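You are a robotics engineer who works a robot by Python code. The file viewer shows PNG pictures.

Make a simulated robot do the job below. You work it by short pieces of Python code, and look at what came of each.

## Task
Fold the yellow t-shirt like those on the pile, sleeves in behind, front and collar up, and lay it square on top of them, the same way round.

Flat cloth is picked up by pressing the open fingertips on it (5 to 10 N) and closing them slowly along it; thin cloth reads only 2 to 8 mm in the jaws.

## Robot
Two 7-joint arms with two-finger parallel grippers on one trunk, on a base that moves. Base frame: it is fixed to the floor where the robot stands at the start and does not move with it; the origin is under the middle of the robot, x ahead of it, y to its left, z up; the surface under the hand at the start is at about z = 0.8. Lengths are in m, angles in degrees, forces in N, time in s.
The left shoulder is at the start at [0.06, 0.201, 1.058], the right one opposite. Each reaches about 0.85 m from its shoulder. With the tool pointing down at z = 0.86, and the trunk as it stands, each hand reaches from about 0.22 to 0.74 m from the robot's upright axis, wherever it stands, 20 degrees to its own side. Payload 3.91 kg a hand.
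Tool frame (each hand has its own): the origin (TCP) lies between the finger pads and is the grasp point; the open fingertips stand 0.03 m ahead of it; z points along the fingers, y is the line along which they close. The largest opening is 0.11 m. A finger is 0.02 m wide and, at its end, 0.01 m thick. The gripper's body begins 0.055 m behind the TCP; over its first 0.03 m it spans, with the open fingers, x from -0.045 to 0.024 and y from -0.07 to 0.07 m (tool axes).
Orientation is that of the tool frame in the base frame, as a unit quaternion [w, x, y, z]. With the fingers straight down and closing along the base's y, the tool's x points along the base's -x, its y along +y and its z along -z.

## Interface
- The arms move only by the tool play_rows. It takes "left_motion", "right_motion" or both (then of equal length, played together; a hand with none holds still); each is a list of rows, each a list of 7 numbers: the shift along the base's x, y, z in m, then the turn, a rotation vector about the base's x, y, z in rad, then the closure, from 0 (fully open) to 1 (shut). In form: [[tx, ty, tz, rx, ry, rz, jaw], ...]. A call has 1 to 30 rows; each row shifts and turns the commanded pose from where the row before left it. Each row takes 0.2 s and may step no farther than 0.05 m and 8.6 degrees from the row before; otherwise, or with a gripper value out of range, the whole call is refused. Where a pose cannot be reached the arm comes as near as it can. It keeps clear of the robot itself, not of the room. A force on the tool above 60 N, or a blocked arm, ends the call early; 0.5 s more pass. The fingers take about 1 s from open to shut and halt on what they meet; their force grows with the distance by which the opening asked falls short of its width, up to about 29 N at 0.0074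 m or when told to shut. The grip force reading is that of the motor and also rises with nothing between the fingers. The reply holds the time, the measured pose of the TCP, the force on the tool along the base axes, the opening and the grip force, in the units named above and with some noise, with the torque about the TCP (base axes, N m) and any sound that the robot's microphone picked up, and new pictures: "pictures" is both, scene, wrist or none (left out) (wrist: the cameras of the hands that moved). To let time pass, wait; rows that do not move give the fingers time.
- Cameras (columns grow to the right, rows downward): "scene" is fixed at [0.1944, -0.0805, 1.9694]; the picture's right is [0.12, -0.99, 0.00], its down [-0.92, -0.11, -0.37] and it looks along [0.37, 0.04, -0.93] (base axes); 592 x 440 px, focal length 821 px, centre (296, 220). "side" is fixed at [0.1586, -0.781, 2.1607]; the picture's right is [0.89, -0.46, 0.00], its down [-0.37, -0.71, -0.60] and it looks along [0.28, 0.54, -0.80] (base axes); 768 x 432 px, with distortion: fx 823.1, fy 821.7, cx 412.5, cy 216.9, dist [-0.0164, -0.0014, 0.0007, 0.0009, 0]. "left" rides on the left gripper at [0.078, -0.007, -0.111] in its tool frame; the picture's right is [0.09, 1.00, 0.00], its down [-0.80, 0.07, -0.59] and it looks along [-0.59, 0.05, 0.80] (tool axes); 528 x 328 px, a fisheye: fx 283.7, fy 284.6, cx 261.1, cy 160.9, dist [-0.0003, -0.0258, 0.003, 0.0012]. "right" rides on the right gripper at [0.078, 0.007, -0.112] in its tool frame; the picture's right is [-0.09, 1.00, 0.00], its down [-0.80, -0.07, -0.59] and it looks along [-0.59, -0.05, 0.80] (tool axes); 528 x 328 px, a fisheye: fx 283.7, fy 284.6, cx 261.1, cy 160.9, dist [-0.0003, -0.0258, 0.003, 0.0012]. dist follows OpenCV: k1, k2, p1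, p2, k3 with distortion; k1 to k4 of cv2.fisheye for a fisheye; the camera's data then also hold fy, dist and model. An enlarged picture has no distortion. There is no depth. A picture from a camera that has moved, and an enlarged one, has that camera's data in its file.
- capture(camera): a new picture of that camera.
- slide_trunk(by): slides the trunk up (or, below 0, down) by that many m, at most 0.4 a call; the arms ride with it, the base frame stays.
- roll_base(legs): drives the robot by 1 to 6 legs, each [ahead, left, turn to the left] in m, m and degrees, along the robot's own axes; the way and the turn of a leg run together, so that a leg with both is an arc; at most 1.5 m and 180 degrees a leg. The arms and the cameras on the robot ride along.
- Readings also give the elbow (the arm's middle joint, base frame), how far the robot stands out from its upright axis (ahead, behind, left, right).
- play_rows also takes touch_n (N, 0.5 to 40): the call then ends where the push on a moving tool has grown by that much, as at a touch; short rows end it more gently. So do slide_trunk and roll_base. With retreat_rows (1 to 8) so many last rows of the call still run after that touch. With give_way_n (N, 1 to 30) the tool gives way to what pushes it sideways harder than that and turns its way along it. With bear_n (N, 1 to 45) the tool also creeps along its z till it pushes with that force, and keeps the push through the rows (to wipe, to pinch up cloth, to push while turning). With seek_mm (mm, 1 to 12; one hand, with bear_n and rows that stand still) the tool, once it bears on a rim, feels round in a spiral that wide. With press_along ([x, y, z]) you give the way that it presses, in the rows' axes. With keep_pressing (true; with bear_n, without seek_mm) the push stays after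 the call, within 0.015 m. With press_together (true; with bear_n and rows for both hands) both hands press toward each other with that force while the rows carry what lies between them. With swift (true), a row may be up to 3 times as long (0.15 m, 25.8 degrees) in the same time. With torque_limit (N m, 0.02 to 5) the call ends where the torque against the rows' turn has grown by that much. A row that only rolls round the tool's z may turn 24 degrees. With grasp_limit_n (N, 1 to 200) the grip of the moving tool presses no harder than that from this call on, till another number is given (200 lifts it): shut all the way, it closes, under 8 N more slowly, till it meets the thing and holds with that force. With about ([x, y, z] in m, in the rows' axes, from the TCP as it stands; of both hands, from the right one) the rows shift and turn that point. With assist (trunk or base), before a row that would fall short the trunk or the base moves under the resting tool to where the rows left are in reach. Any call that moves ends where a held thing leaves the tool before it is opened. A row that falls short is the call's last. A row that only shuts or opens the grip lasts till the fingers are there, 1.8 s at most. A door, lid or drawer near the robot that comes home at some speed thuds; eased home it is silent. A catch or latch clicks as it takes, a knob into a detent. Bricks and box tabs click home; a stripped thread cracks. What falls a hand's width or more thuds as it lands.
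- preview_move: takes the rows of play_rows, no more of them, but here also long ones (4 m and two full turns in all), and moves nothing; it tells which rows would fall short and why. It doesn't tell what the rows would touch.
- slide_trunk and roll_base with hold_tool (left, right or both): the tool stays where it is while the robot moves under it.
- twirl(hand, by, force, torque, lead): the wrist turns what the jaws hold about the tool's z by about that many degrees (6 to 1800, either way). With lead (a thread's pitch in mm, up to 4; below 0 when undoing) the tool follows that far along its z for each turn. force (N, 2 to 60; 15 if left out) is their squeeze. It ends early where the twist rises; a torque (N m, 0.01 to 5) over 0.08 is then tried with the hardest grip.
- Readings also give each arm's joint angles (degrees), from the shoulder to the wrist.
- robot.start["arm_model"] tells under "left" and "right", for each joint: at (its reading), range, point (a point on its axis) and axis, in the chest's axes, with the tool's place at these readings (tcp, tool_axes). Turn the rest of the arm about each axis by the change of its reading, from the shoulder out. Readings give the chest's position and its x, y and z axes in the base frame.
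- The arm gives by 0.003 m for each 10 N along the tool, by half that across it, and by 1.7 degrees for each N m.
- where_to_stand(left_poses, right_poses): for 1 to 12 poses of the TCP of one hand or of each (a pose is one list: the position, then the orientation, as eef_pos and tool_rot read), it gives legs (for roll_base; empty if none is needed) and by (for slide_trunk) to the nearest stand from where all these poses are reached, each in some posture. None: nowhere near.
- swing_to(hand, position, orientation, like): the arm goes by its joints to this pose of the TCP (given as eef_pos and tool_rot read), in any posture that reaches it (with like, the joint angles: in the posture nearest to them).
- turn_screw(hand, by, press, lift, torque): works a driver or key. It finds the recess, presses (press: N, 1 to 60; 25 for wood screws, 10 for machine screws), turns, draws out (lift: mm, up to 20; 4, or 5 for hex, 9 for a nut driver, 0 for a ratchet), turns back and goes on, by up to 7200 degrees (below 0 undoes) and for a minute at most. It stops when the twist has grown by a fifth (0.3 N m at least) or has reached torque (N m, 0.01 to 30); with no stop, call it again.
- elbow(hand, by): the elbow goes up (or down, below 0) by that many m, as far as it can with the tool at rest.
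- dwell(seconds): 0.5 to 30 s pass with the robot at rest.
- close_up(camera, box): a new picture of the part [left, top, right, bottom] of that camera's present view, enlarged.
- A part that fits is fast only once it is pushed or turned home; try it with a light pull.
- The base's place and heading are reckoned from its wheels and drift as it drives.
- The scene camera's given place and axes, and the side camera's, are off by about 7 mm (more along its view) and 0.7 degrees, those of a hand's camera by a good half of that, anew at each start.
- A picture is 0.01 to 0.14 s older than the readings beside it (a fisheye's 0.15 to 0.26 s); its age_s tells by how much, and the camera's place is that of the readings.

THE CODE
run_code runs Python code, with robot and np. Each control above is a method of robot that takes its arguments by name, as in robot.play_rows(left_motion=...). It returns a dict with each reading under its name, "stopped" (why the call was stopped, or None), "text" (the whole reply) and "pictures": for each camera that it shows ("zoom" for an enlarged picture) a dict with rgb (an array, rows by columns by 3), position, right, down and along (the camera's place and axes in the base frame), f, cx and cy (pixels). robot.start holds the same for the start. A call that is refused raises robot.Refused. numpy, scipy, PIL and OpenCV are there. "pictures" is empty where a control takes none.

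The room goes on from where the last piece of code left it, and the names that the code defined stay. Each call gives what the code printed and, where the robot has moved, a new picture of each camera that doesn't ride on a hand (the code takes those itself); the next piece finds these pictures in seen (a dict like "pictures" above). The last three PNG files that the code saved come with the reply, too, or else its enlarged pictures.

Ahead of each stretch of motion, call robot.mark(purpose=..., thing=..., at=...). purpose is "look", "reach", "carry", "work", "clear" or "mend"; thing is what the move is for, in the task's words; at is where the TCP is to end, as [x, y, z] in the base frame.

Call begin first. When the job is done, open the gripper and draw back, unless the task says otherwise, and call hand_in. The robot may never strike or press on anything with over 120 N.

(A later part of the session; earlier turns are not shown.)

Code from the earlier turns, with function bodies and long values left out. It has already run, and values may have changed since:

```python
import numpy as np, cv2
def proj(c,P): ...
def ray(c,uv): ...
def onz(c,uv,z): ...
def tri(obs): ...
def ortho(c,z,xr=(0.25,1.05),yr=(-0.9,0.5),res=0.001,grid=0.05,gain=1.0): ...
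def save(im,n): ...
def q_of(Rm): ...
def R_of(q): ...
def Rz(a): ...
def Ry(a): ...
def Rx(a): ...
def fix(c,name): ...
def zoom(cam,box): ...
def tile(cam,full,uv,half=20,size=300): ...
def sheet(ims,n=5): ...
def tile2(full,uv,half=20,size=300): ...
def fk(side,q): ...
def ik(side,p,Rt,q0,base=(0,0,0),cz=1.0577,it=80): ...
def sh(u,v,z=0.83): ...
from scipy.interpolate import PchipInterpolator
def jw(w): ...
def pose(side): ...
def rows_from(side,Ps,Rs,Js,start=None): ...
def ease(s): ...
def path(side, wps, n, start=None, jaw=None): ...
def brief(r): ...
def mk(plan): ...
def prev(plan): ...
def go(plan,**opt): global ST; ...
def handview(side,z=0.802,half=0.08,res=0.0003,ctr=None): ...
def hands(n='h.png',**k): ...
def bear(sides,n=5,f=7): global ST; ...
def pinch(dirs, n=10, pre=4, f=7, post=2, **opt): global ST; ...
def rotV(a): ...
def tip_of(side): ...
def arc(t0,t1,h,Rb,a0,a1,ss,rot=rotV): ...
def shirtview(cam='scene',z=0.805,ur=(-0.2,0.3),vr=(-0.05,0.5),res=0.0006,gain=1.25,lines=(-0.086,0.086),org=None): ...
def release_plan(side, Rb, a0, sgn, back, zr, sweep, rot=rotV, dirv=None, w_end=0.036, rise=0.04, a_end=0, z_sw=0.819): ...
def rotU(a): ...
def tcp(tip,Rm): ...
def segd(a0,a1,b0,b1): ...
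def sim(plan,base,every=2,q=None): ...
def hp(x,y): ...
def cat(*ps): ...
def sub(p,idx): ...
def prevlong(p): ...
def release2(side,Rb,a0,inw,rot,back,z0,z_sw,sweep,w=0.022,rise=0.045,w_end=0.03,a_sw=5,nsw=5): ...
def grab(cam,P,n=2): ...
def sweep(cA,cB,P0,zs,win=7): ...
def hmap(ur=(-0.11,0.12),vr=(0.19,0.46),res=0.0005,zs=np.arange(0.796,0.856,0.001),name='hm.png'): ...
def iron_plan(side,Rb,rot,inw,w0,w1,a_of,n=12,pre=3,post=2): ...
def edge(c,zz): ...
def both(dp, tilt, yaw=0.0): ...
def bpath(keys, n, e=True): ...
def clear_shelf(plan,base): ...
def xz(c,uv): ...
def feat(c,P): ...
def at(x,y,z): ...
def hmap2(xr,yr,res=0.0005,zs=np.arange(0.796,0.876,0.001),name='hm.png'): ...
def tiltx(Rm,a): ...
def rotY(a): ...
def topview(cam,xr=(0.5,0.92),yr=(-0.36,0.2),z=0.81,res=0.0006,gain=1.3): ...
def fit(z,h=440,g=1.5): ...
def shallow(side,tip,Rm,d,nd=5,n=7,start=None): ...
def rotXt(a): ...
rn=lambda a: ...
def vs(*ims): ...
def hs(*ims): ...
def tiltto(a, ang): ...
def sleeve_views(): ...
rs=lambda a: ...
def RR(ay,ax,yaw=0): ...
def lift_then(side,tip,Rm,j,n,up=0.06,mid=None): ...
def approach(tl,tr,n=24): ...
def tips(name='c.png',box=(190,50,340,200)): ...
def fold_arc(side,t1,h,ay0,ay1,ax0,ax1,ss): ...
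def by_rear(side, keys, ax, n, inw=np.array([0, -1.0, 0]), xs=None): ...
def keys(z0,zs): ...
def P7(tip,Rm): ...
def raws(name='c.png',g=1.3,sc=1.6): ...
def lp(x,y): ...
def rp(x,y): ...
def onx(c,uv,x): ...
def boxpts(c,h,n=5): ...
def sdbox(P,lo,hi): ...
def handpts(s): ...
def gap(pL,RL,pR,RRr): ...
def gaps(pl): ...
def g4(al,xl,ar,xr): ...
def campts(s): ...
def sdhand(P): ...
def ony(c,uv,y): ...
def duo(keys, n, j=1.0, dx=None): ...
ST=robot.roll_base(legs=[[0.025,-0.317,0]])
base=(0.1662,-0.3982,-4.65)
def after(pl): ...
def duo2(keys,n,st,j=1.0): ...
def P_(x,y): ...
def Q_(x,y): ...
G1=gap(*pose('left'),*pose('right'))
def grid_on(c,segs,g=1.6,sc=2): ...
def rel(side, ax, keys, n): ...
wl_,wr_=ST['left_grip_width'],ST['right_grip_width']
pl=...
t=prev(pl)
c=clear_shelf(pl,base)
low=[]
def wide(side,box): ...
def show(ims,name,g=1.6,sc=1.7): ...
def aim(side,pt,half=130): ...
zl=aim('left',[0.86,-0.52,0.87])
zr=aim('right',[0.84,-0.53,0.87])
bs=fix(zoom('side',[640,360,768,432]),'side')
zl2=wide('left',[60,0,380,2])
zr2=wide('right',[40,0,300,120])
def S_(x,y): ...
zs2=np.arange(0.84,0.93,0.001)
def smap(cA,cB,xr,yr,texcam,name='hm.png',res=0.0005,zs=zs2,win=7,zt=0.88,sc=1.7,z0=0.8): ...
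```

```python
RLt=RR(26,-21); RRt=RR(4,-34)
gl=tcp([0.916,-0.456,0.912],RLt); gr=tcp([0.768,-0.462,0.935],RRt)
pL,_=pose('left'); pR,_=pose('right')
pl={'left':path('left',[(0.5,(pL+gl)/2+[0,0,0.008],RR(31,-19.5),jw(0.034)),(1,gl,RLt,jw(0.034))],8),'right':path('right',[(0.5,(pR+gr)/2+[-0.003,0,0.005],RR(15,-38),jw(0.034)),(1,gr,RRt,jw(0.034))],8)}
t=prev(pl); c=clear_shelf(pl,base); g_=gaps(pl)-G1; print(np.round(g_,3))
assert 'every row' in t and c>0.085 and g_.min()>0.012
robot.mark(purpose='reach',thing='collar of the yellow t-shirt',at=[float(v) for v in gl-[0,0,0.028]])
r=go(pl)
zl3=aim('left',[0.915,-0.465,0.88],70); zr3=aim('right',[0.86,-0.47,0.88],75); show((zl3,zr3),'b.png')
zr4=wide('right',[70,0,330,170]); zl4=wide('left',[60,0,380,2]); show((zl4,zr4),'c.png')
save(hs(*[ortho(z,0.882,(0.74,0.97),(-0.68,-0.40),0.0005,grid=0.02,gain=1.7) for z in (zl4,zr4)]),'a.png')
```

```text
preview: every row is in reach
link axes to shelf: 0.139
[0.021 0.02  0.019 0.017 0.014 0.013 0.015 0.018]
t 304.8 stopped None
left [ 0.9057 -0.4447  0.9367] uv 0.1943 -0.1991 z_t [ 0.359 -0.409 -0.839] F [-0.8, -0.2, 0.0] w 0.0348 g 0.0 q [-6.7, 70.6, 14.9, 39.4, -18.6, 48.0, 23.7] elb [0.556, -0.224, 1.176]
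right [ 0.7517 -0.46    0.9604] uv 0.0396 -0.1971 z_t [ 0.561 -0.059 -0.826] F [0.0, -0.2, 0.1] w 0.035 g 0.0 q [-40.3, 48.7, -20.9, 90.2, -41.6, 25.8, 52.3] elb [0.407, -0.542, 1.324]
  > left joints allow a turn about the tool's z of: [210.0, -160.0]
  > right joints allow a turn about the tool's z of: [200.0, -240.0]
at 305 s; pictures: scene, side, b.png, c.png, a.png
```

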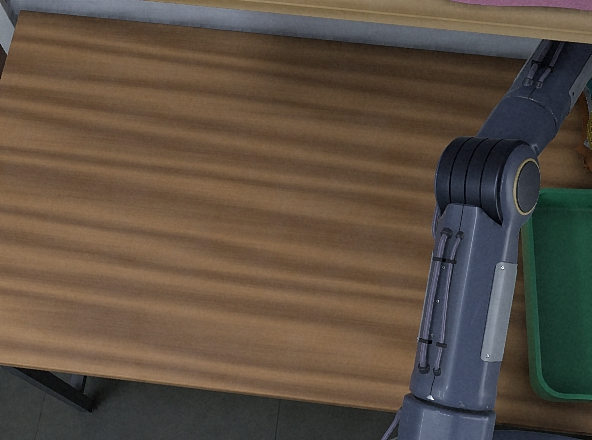

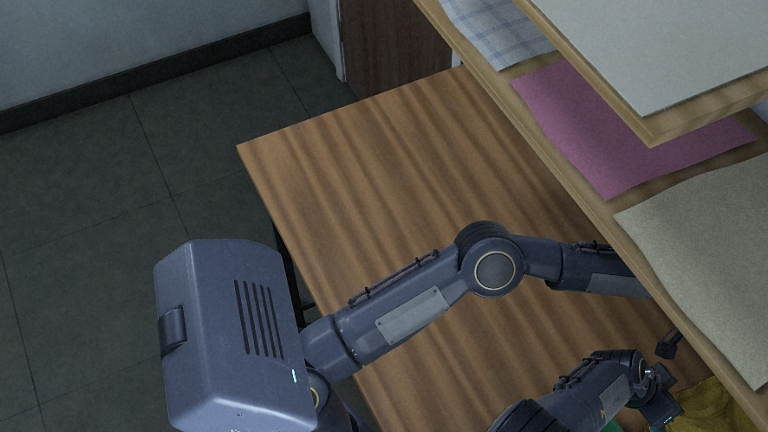

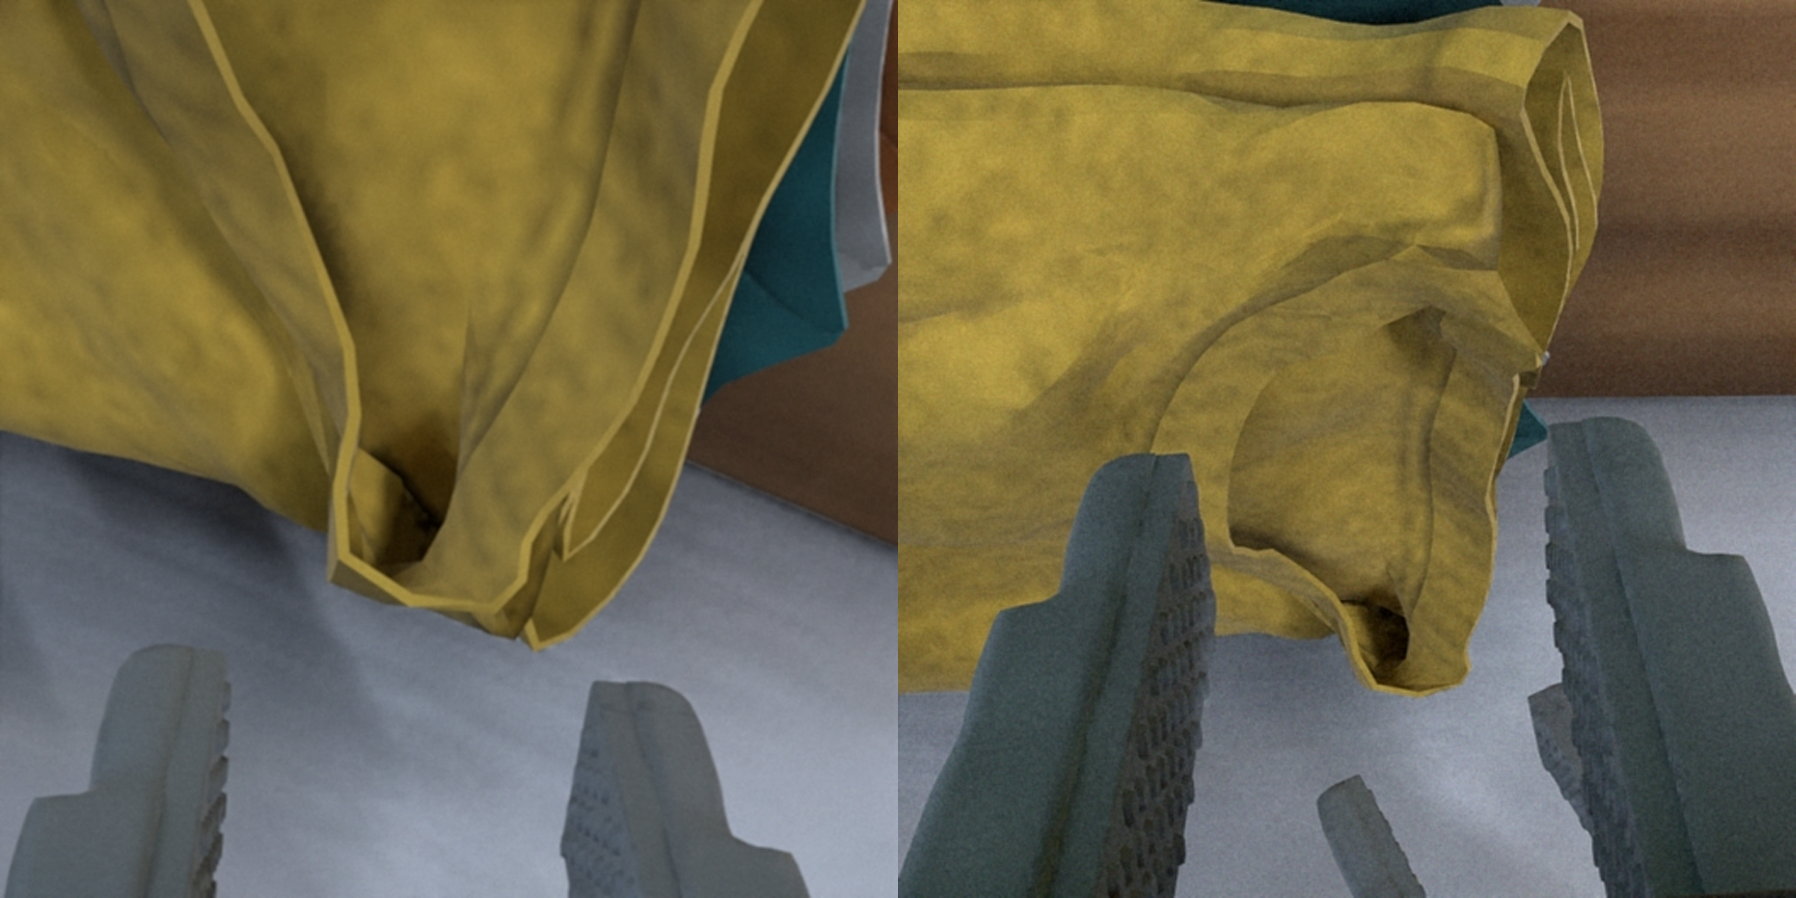

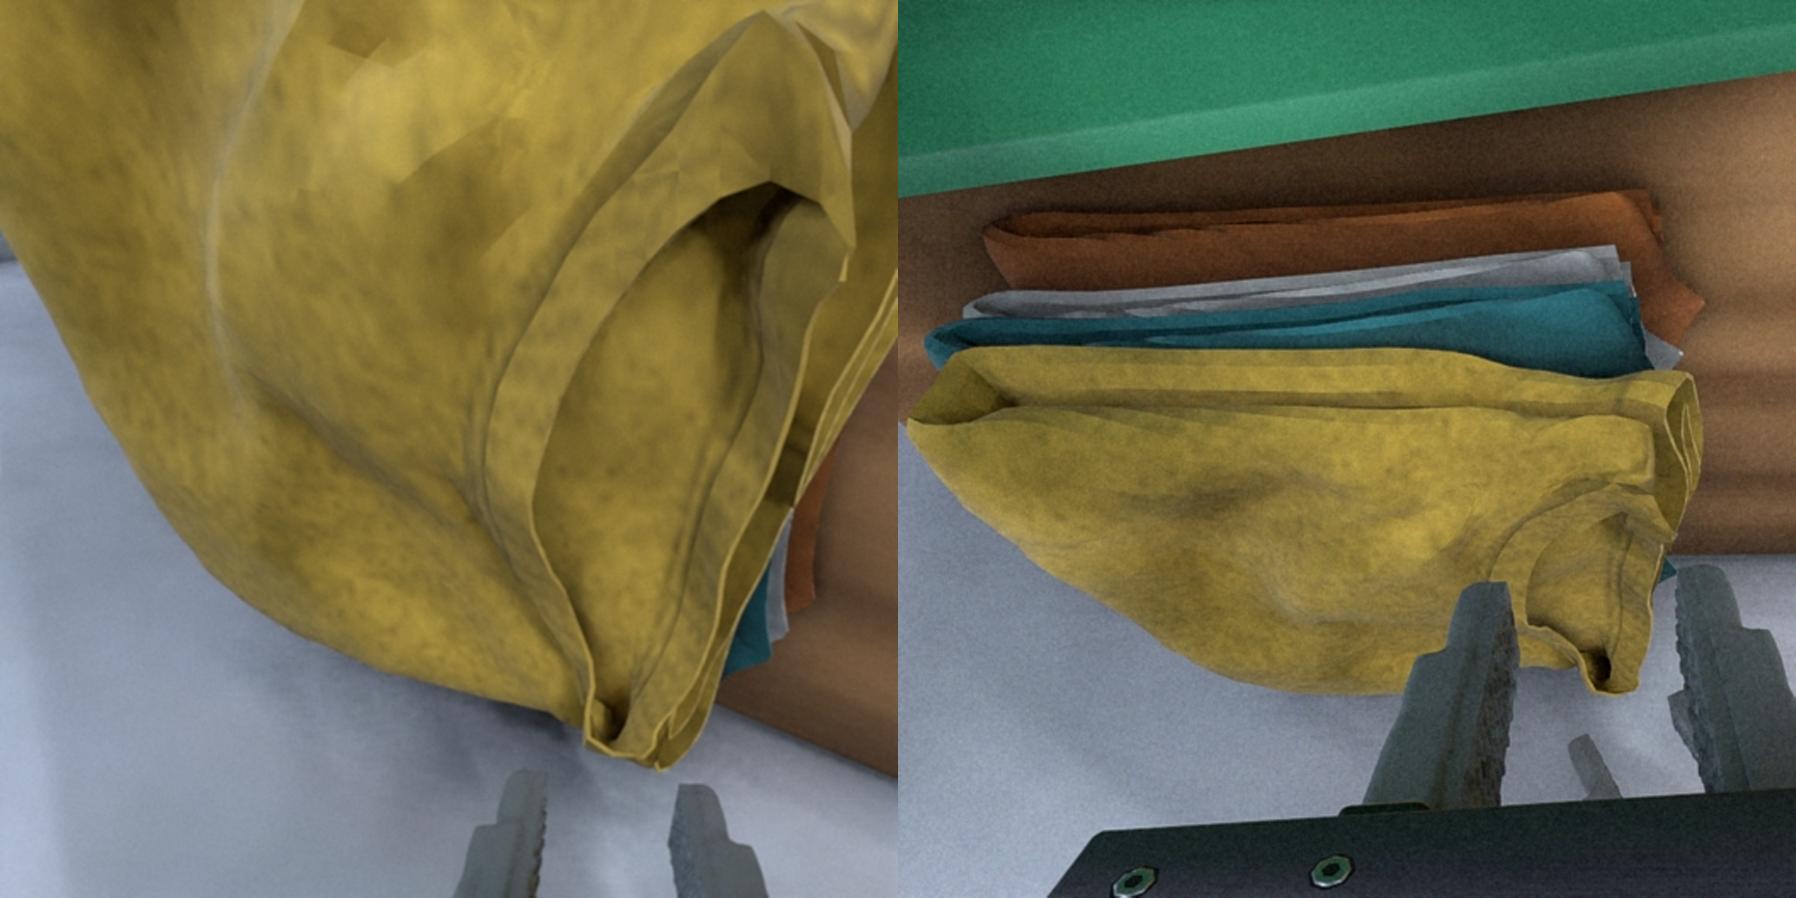

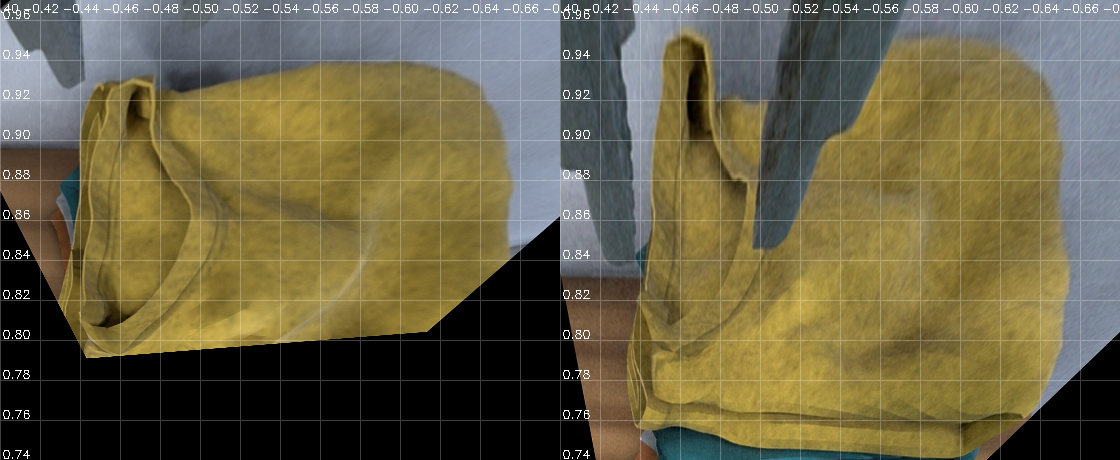

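```python
for nm,o in [('far tip front corner',[(zl3,P_(335,575)),(zr3,Q_(1372,687))]),
             ('far tip back corner',[(zl3,P_(492,610)),(zr3,Q_(1465,685))]),
             ('far tip front kink',[(zl3,P_(352,440)),(zr3,Q_(1335,600))]),
             ('far neck hole',[(zl3,P_(440,520)),(zr3,Q_(1400,625))]),
             ('teal tip',[(zl3,P_(845,335)),(zr3,Q_(1547,433))]),
             ('far hem corner',[(zl3,P_(537,648)),(zl2,P_(570,742))]),
             ('far shoulder corner',[(zl3,P_(515,637)),(zl2,P_(548,733))]),
             ('near tip',[(zl4,P_(852,247)),(zr3,Q_(1540,365))]),
             ('near tip hole',[(zl4,P_(775,182)),(zr3,Q_(1440,308))]),
             ('near neck base',[(zl4,P_(765,12)),(zr3,Q_(1418,245))]),
             ('near neck base 2',[(zl4,P_(852,130)),(zr3,Q_(1500,272))]),
             ('near shoulder corner',[(zr2,Q_(1640,515)),(zr3,Q_(1497,130))]),
             ('near hem corner',[(zr2,Q_(1680,478)),(zr3,Q_(1572,12))]),
             ('crease near top corner',[(zr2,Q_(983,295)),(zr4,Q_(908,422))]),
             ('teal crease',[(zr2,Q_(1037,215)),(zr4,Q_(925,338))]),
             ]:
    p,e=tri(o); print(nm,p.round(3),e)
Z,C=smap(zr4,zr2,(0.75,0.96),(-0.67,-0.42),zr4,win=9)
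```

```text
far tip front corner [ 0.916 -0.47   0.895] [array([-0.5,  0.1]), array([ 0.2, -0.1])]
far tip back corner [ 0.909 -0.451  0.898] [array([-0.8,  0.1]), array([ 0.3, -0.2])]
far tip front kink [ 0.916 -0.478  0.876] [array([-0.1,  0. ]), array([ 0., -0.])]
far neck hole [ 0.917 -0.464  0.882] [array([-1.5,  0.2]), array([ 0.7, -0.4])]
teal tip [ 0.902 -0.434  0.846] [array([-4.4, -0.3]), array([ 2.3, -0.7])]
far hem corner [ 0.941 -0.452  0.87 ] [array([ 1.7, -4.3]), array([-0.7,  1.4])]
far shoulder corner [ 0.926 -0.452  0.884] [array([ 0.8, -2.2]), array([-0.3,  0.7])]
near tip [ 0.81  -0.439  0.89 ] [array([-4.1,  0.3]), array([ 3.7, -1.1])]
near tip hole [ 0.806 -0.453  0.883] [array([-1.7,  0.2]), array([ 1.6, -0.7])]
near neck base [ 0.793 -0.457  0.884] [array([ 6.1, -1.3]), array([-5.3,  2.4])]
near neck base 2 [ 0.801 -0.445  0.882] [array([-2.6,  0.3]), array([ 2.3, -0.8])]
near shoulder corner [ 0.786 -0.446  0.871] [array([0.1, 0.6]), array([-0.6, -1.2])]
near hem corner [ 0.776 -0.436  0.863] [array([-0.2, -0.5]), array([0.5, 0.9])]
crease near top corner [ 0.76  -0.63   0.884] [array([1.1, 1.4]), array([-1.3, -1.3])]
teal crease [ 0.765 -0.642  0.851] [array([0. , 0.1]), array([-0.1, -0.1])]
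at 305 s; pictures: hm.png
```

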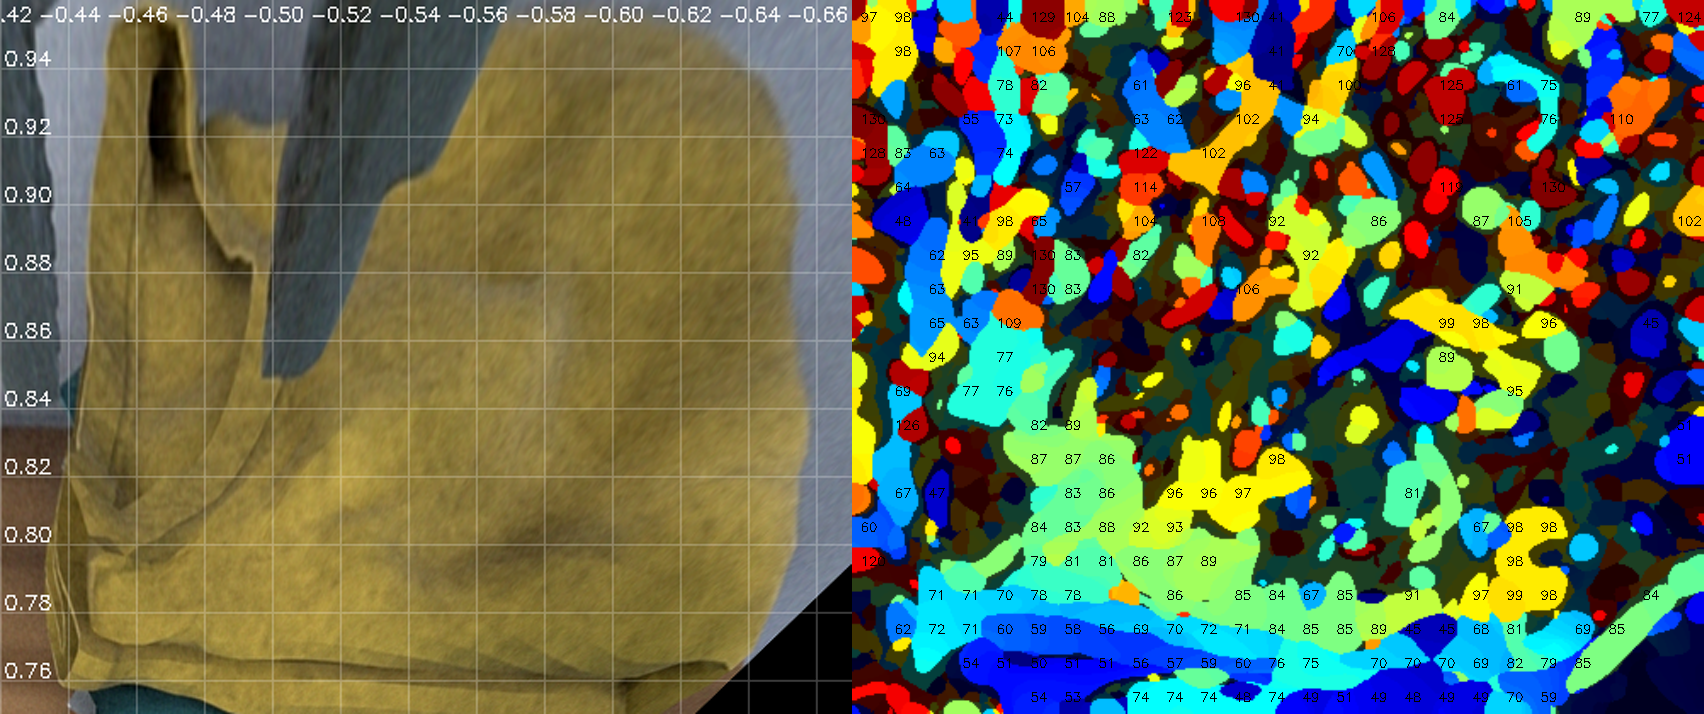

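```python
RLt=RR(26,-22)
pl=shallow('left',[0.9135,-0.4615,0.8860],RLt,[0,0.001,-0.001],nd=4,n=6)
t=prev(pl)
pr_=pose('right'); print([round(gap(p,Q,*pr_)-G1,3) for p,Q in zip(*pl['left'][:2])])
assert 'every row' in t
robot.mark(purpose='work',thing='collar of the yellow t-shirt',at=[float(v) for v in pl['left'][0][-1]])
r=go(pl)
zl3=aim('left',[0.915,-0.465,0.88],70); zr3=aim('right',[0.88,-0.47,0.88],60); show((zl3,zr3),'b.png')
```

```text
preview: every row is in reach
[np.float64(0.019), np.float64(0.022), np.float64(0.028), np.float64(0.032), np.float64(0.032), np.float64(0.032), np.float64(0.032), np.float64(0.033), np.float64(0.033), np.float64(0.033), np.float64(0.033), np.float64(0.033), np.float64(0.033), np.float64(0.033)]
t 308.9 stopped None
left [ 0.9018 -0.4483  0.9101] uv 0.19 -0.2022 z_t [ 0.377 -0.402 -0.834] F [-0.7, -0.7, 0.1] w 0.0025 g 29.5 q [-6.4, 71.3, 13.7, 43.3, -19.1, 42.3, 25.1] elb [0.558, -0.224, 1.172]
right [ 0.7517 -0.46    0.9603] uv 0.0396 -0.1971 z_t [ 0.561 -0.06  -0.826] F [0.0, -0.3, 0.0] w 0.035 g 0.0 q [-40.3, 48.7, -20.9, 90.1, -41.6, 25.8, 52.3] elb [0.407, -0.542, 1.324]
  > left joints allow a turn about the tool's z of: [210.0, -170.0]
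at 311 s; pictures: scene, side, b.png
```

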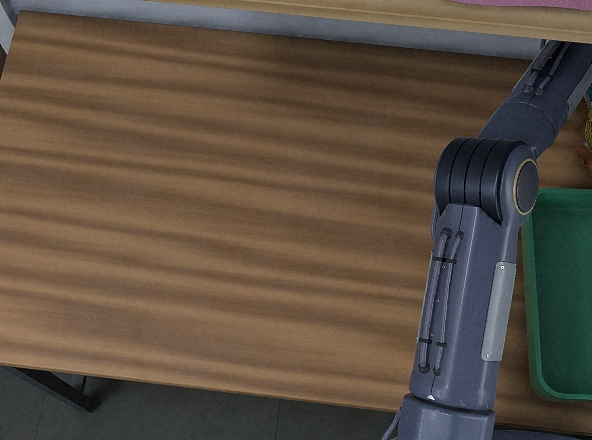

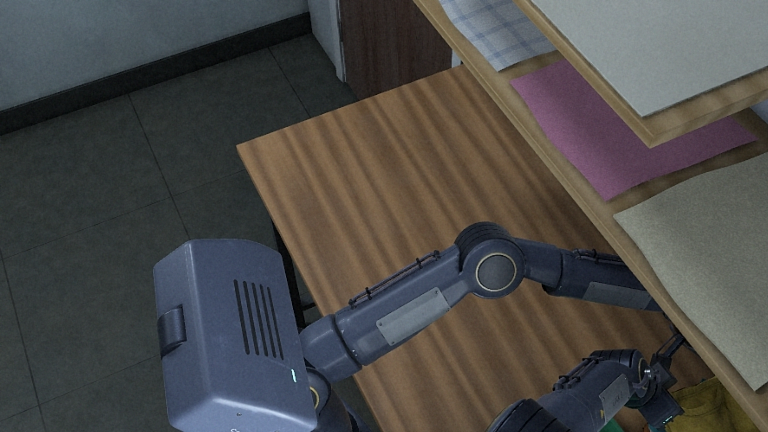

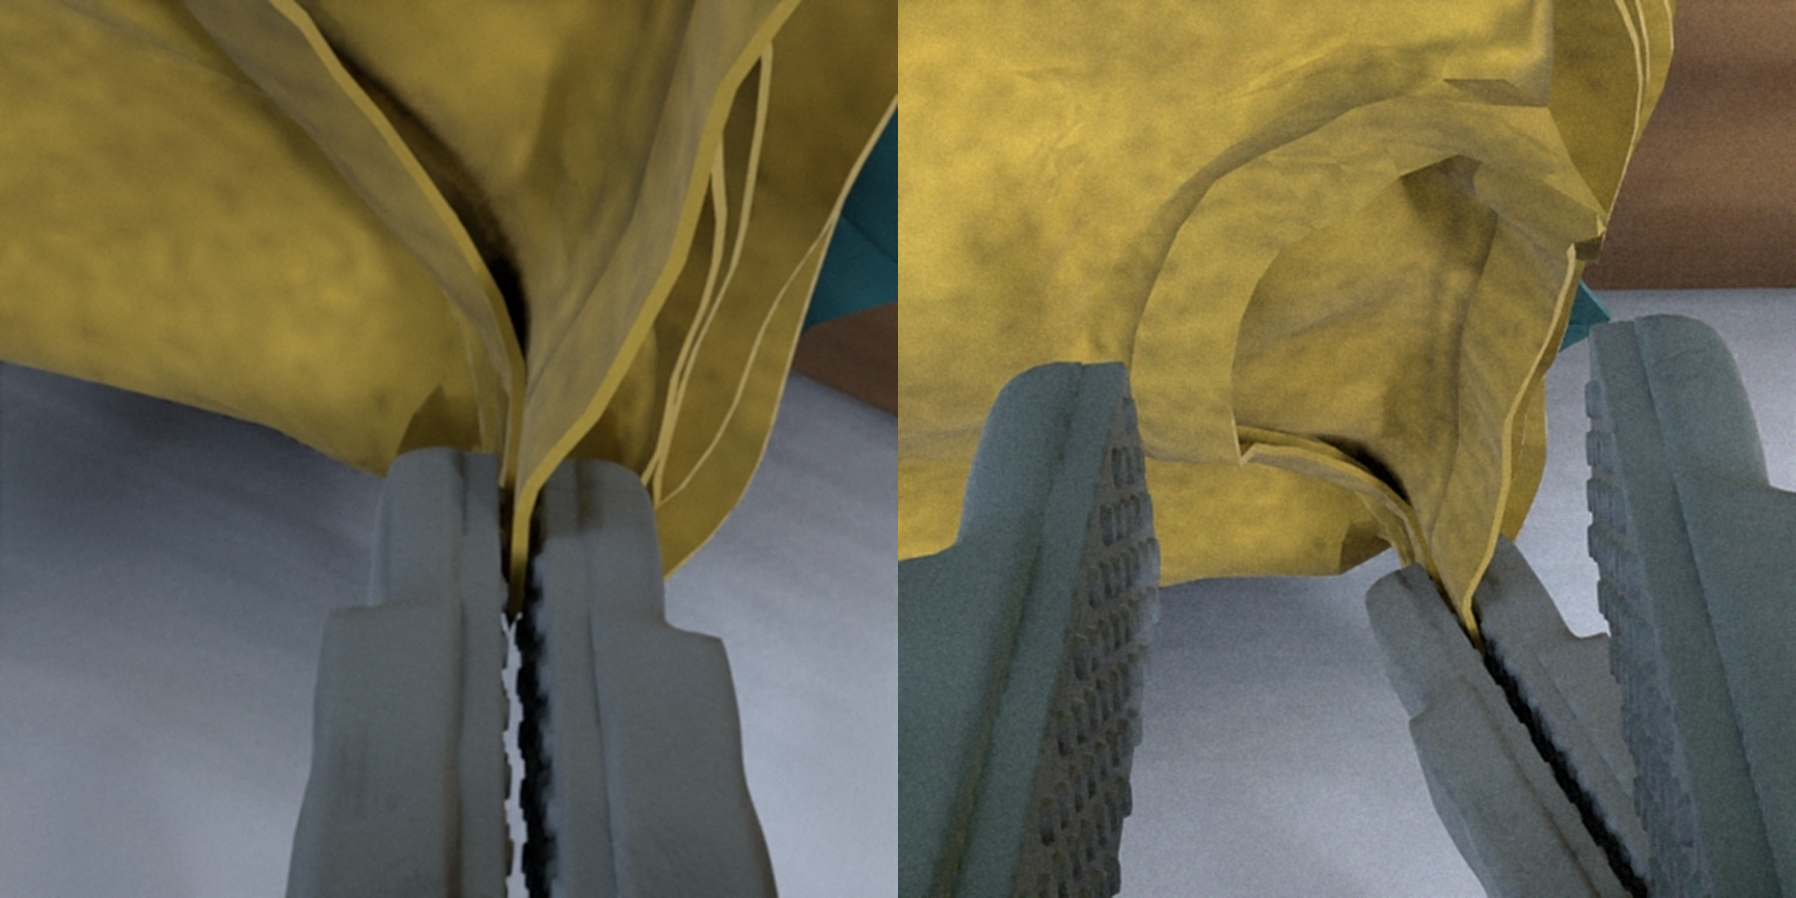

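```python
Ra_=RR(36,-21); Rb_=RR(50,-19)
pl={'left':path('left',[(0.5,tcp([0.912,-0.447,0.887],Ra_),Ra_,1.0),(1,tcp([0.9105,-0.4345,0.879],Rb_),Rb_,1.0)],7)}
t=prev(pl); print([round(float(gap(p,Q,*pr_)-G1),3) for p,Q in zip(*pl['left'][:2])])
assert 'every row' in t
robot.mark(purpose='work',thing='collar of the yellow t-shirt',at=[float(v) for v in pl['left'][0][-1]])
r=go(pl)
zl3=aim('left',[0.9,-0.47,0.88],100); zr3=aim('right',[0.86,-0.48,0.88],85); show((zl3,zr3),'b.png')
bs=fix(zoom('side',[640,360,768,432]),'side'); save(cv2.resize(np.uint8(np.clip(bs['rgb']*1.9,0,255)),None,fx=1.6,fy=1.6,interpolation=cv2.INTER_CUBIC),'c.png')
```

```text
preview: every row is in reach
[0.036, 0.037, 0.037, 0.039, 0.045, 0.054, 0.061]
t 313.7 stopped None
left [ 0.9004 -0.4118  0.8968] uv 0.1927 -0.1658 z_t [ 0.327 -0.726 -0.605] F [-1.3, -0.5, 0.1] w 0.0025 g 28.3 q [13.1, 74.7, 35.5, 47.9, -6.1, 39.2, 3.9] elb [0.565, -0.128, 1.117]
right [ 0.7517 -0.4598  0.9603] uv 0.0396 -0.1969 z_t [ 0.561 -0.06  -0.826] F [0.0, -0.3, 0.0] w 0.035 g 0.0 q [-40.3, 48.7, -20.9, 90.1, -41.6, 25.8, 52.3] elb [0.407, -0.542, 1.324]
  > left joints allow a turn about the tool's z of: [190.0, -190.0]
at 317 s; pictures: scene, side, b.png, c.png
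```

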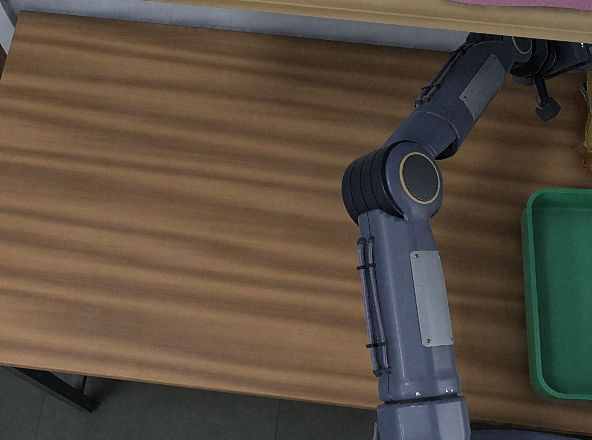

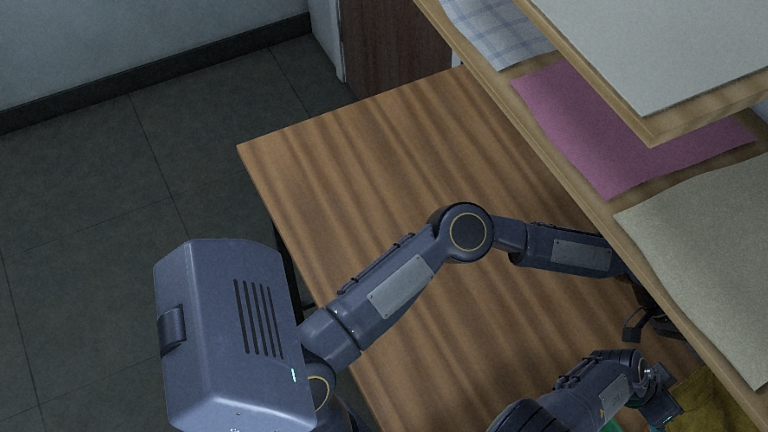

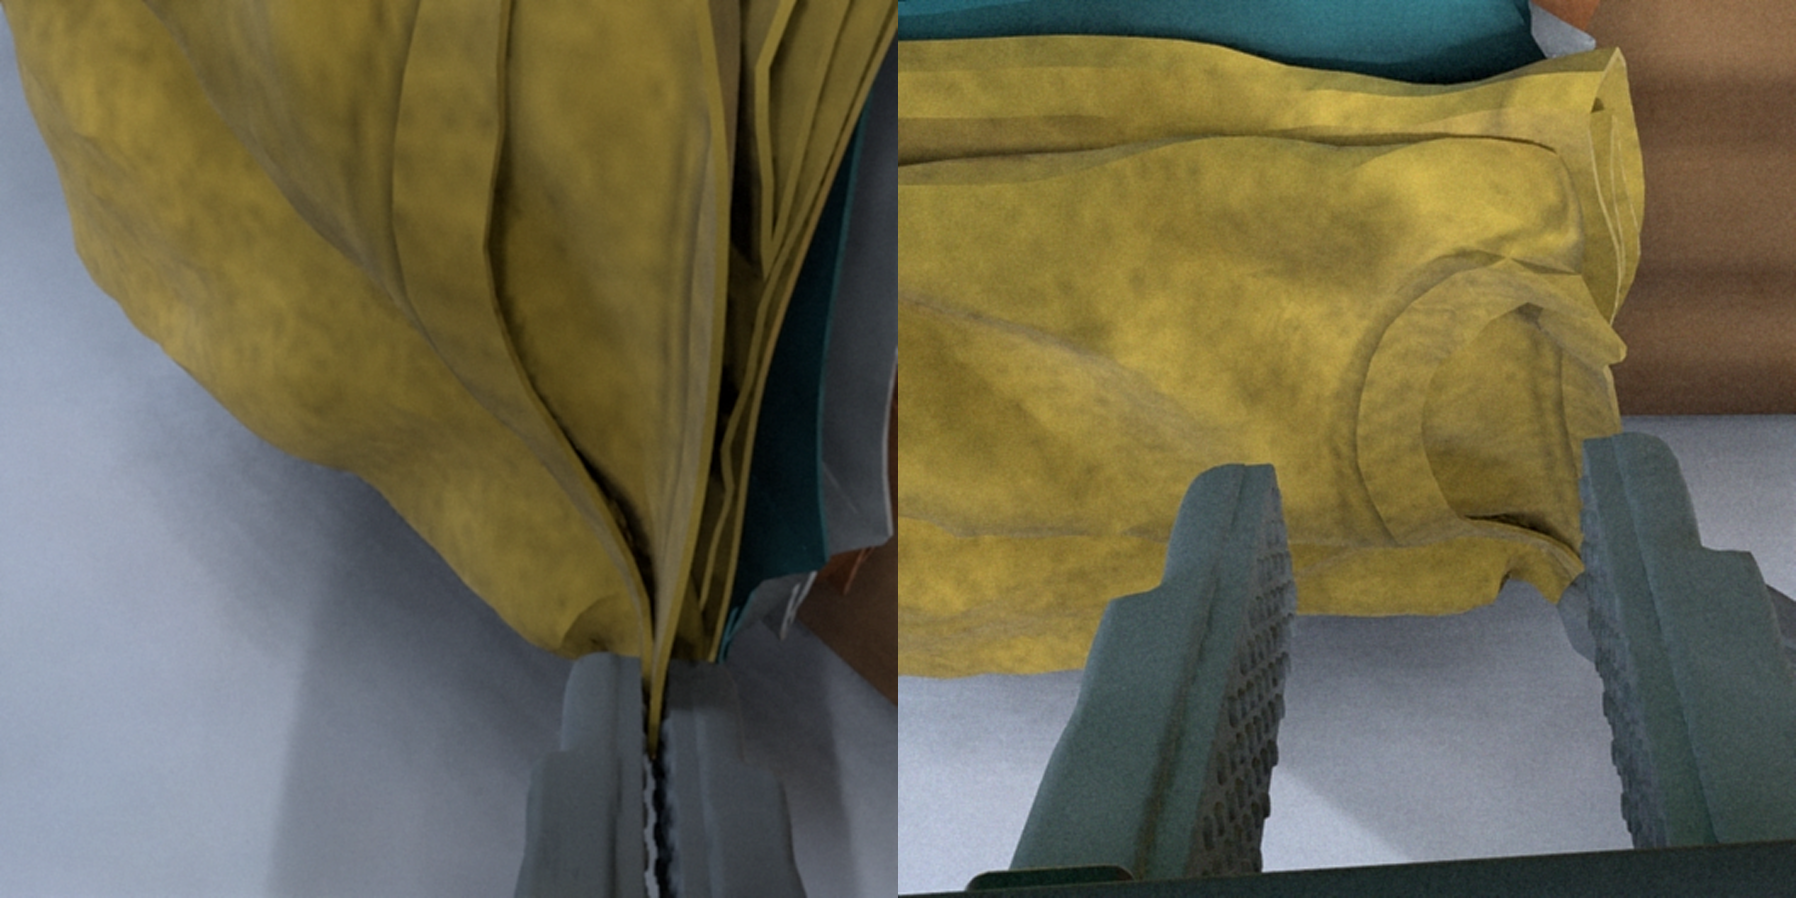

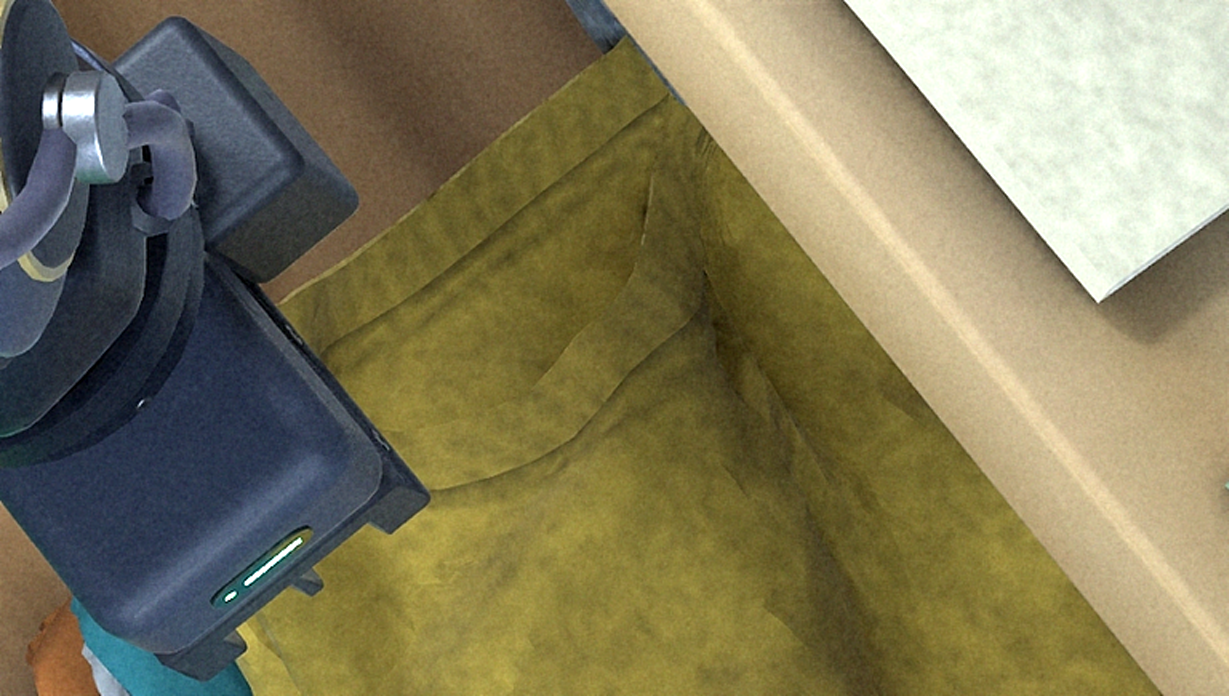

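```python
wl_=ST['left_grip_width']
pl={'left':rel('left',-19,[50,(0.3,0,-0.4335,0.8775,50,0.018),(0.42,0,-0.428,0.876,50,0.018),(0.75,-0.002,-0.404,0.875,46,0.02),(1,-0.010,-0.388,0.895,42,0.03)],10)}
Re=RR(22,-12)
p_out={'left':path('left',[(1,tcp([0.845,-0.36,0.965],Re),Re,jw(0.08))],8,start=after(pl)['left'],jaw=pl['left'][2][-1])}
pl=cat(pl,p_out); t=prev(pl); print([round(float(gap(p,Q,*pr_)-G1),3) for p,Q in zip(*pl['left'][:2])])
c=clear_shelf({'left':pl['left']},base)
assert 'every row' in t and c>0.085
robot.mark(purpose='clear',thing='collar of the yellow t-shirt',at=[float(v) for v in pl['left'][0][-1]])
r=go(pl)
zl5=aim('left',[0.855,-0.53,0.88],110); zr5=wide('right',[70,0,330,170]); show((zl5,zr5),'b.png')
bs=fix(zoom('side',[640,360,768,432]),'side'); save(cv2.resize(np.uint8(np.clip(bs['rgb']*1.9,0,255)),None,fx=1.6,fy=1.6,interpolation=cv2.INTER_CUBIC),'c.png')
save(hs(*[ortho(z,0.882,(0.74,0.97),(-0.68,-0.40),0.0005,grid=0.02,gain=1.7) for z in (zl5,zr5,bs)]),'a.png')
```

```text
preview: every row is in reach
[0.061, 0.058, 0.055, 0.057, 0.06, 0.062, 0.064, 0.065, 0.061, 0.056, 0.055, 0.053, 0.053, 0.055, 0.056, 0.057, 0.058, 0.06]
link axes to shelf: 0.085
t 320.8 stopped None
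left [ 0.8386 -0.3489  0.9927] uv 0.1383 -0.0964 z_t [ 0.201 -0.369 -0.907] F [-0.5, -0.4, -0.1] w 0.0796 g 0.0 q [1.3, 53.1, 17.7, 56.9, -17.3, 58.5, 19.8] elb [0.516, -0.149, 1.247]
right [ 0.7517 -0.4597  0.9603] uv 0.0396 -0.1968 z_t [ 0.561 -0.06  -0.826] F [-0.1, -0.4, 0.1] w 0.035 g 0.0 q [-40.3, 48.7, -20.9, 90.1, -41.6, 25.8, 52.3] elb [0.407, -0.542, 1.324]
  > left joints allow a turn about the tool's z of: [210.0, -170.0]
at 321 s; pictures: scene, side, b.png, c.png, a.png
```

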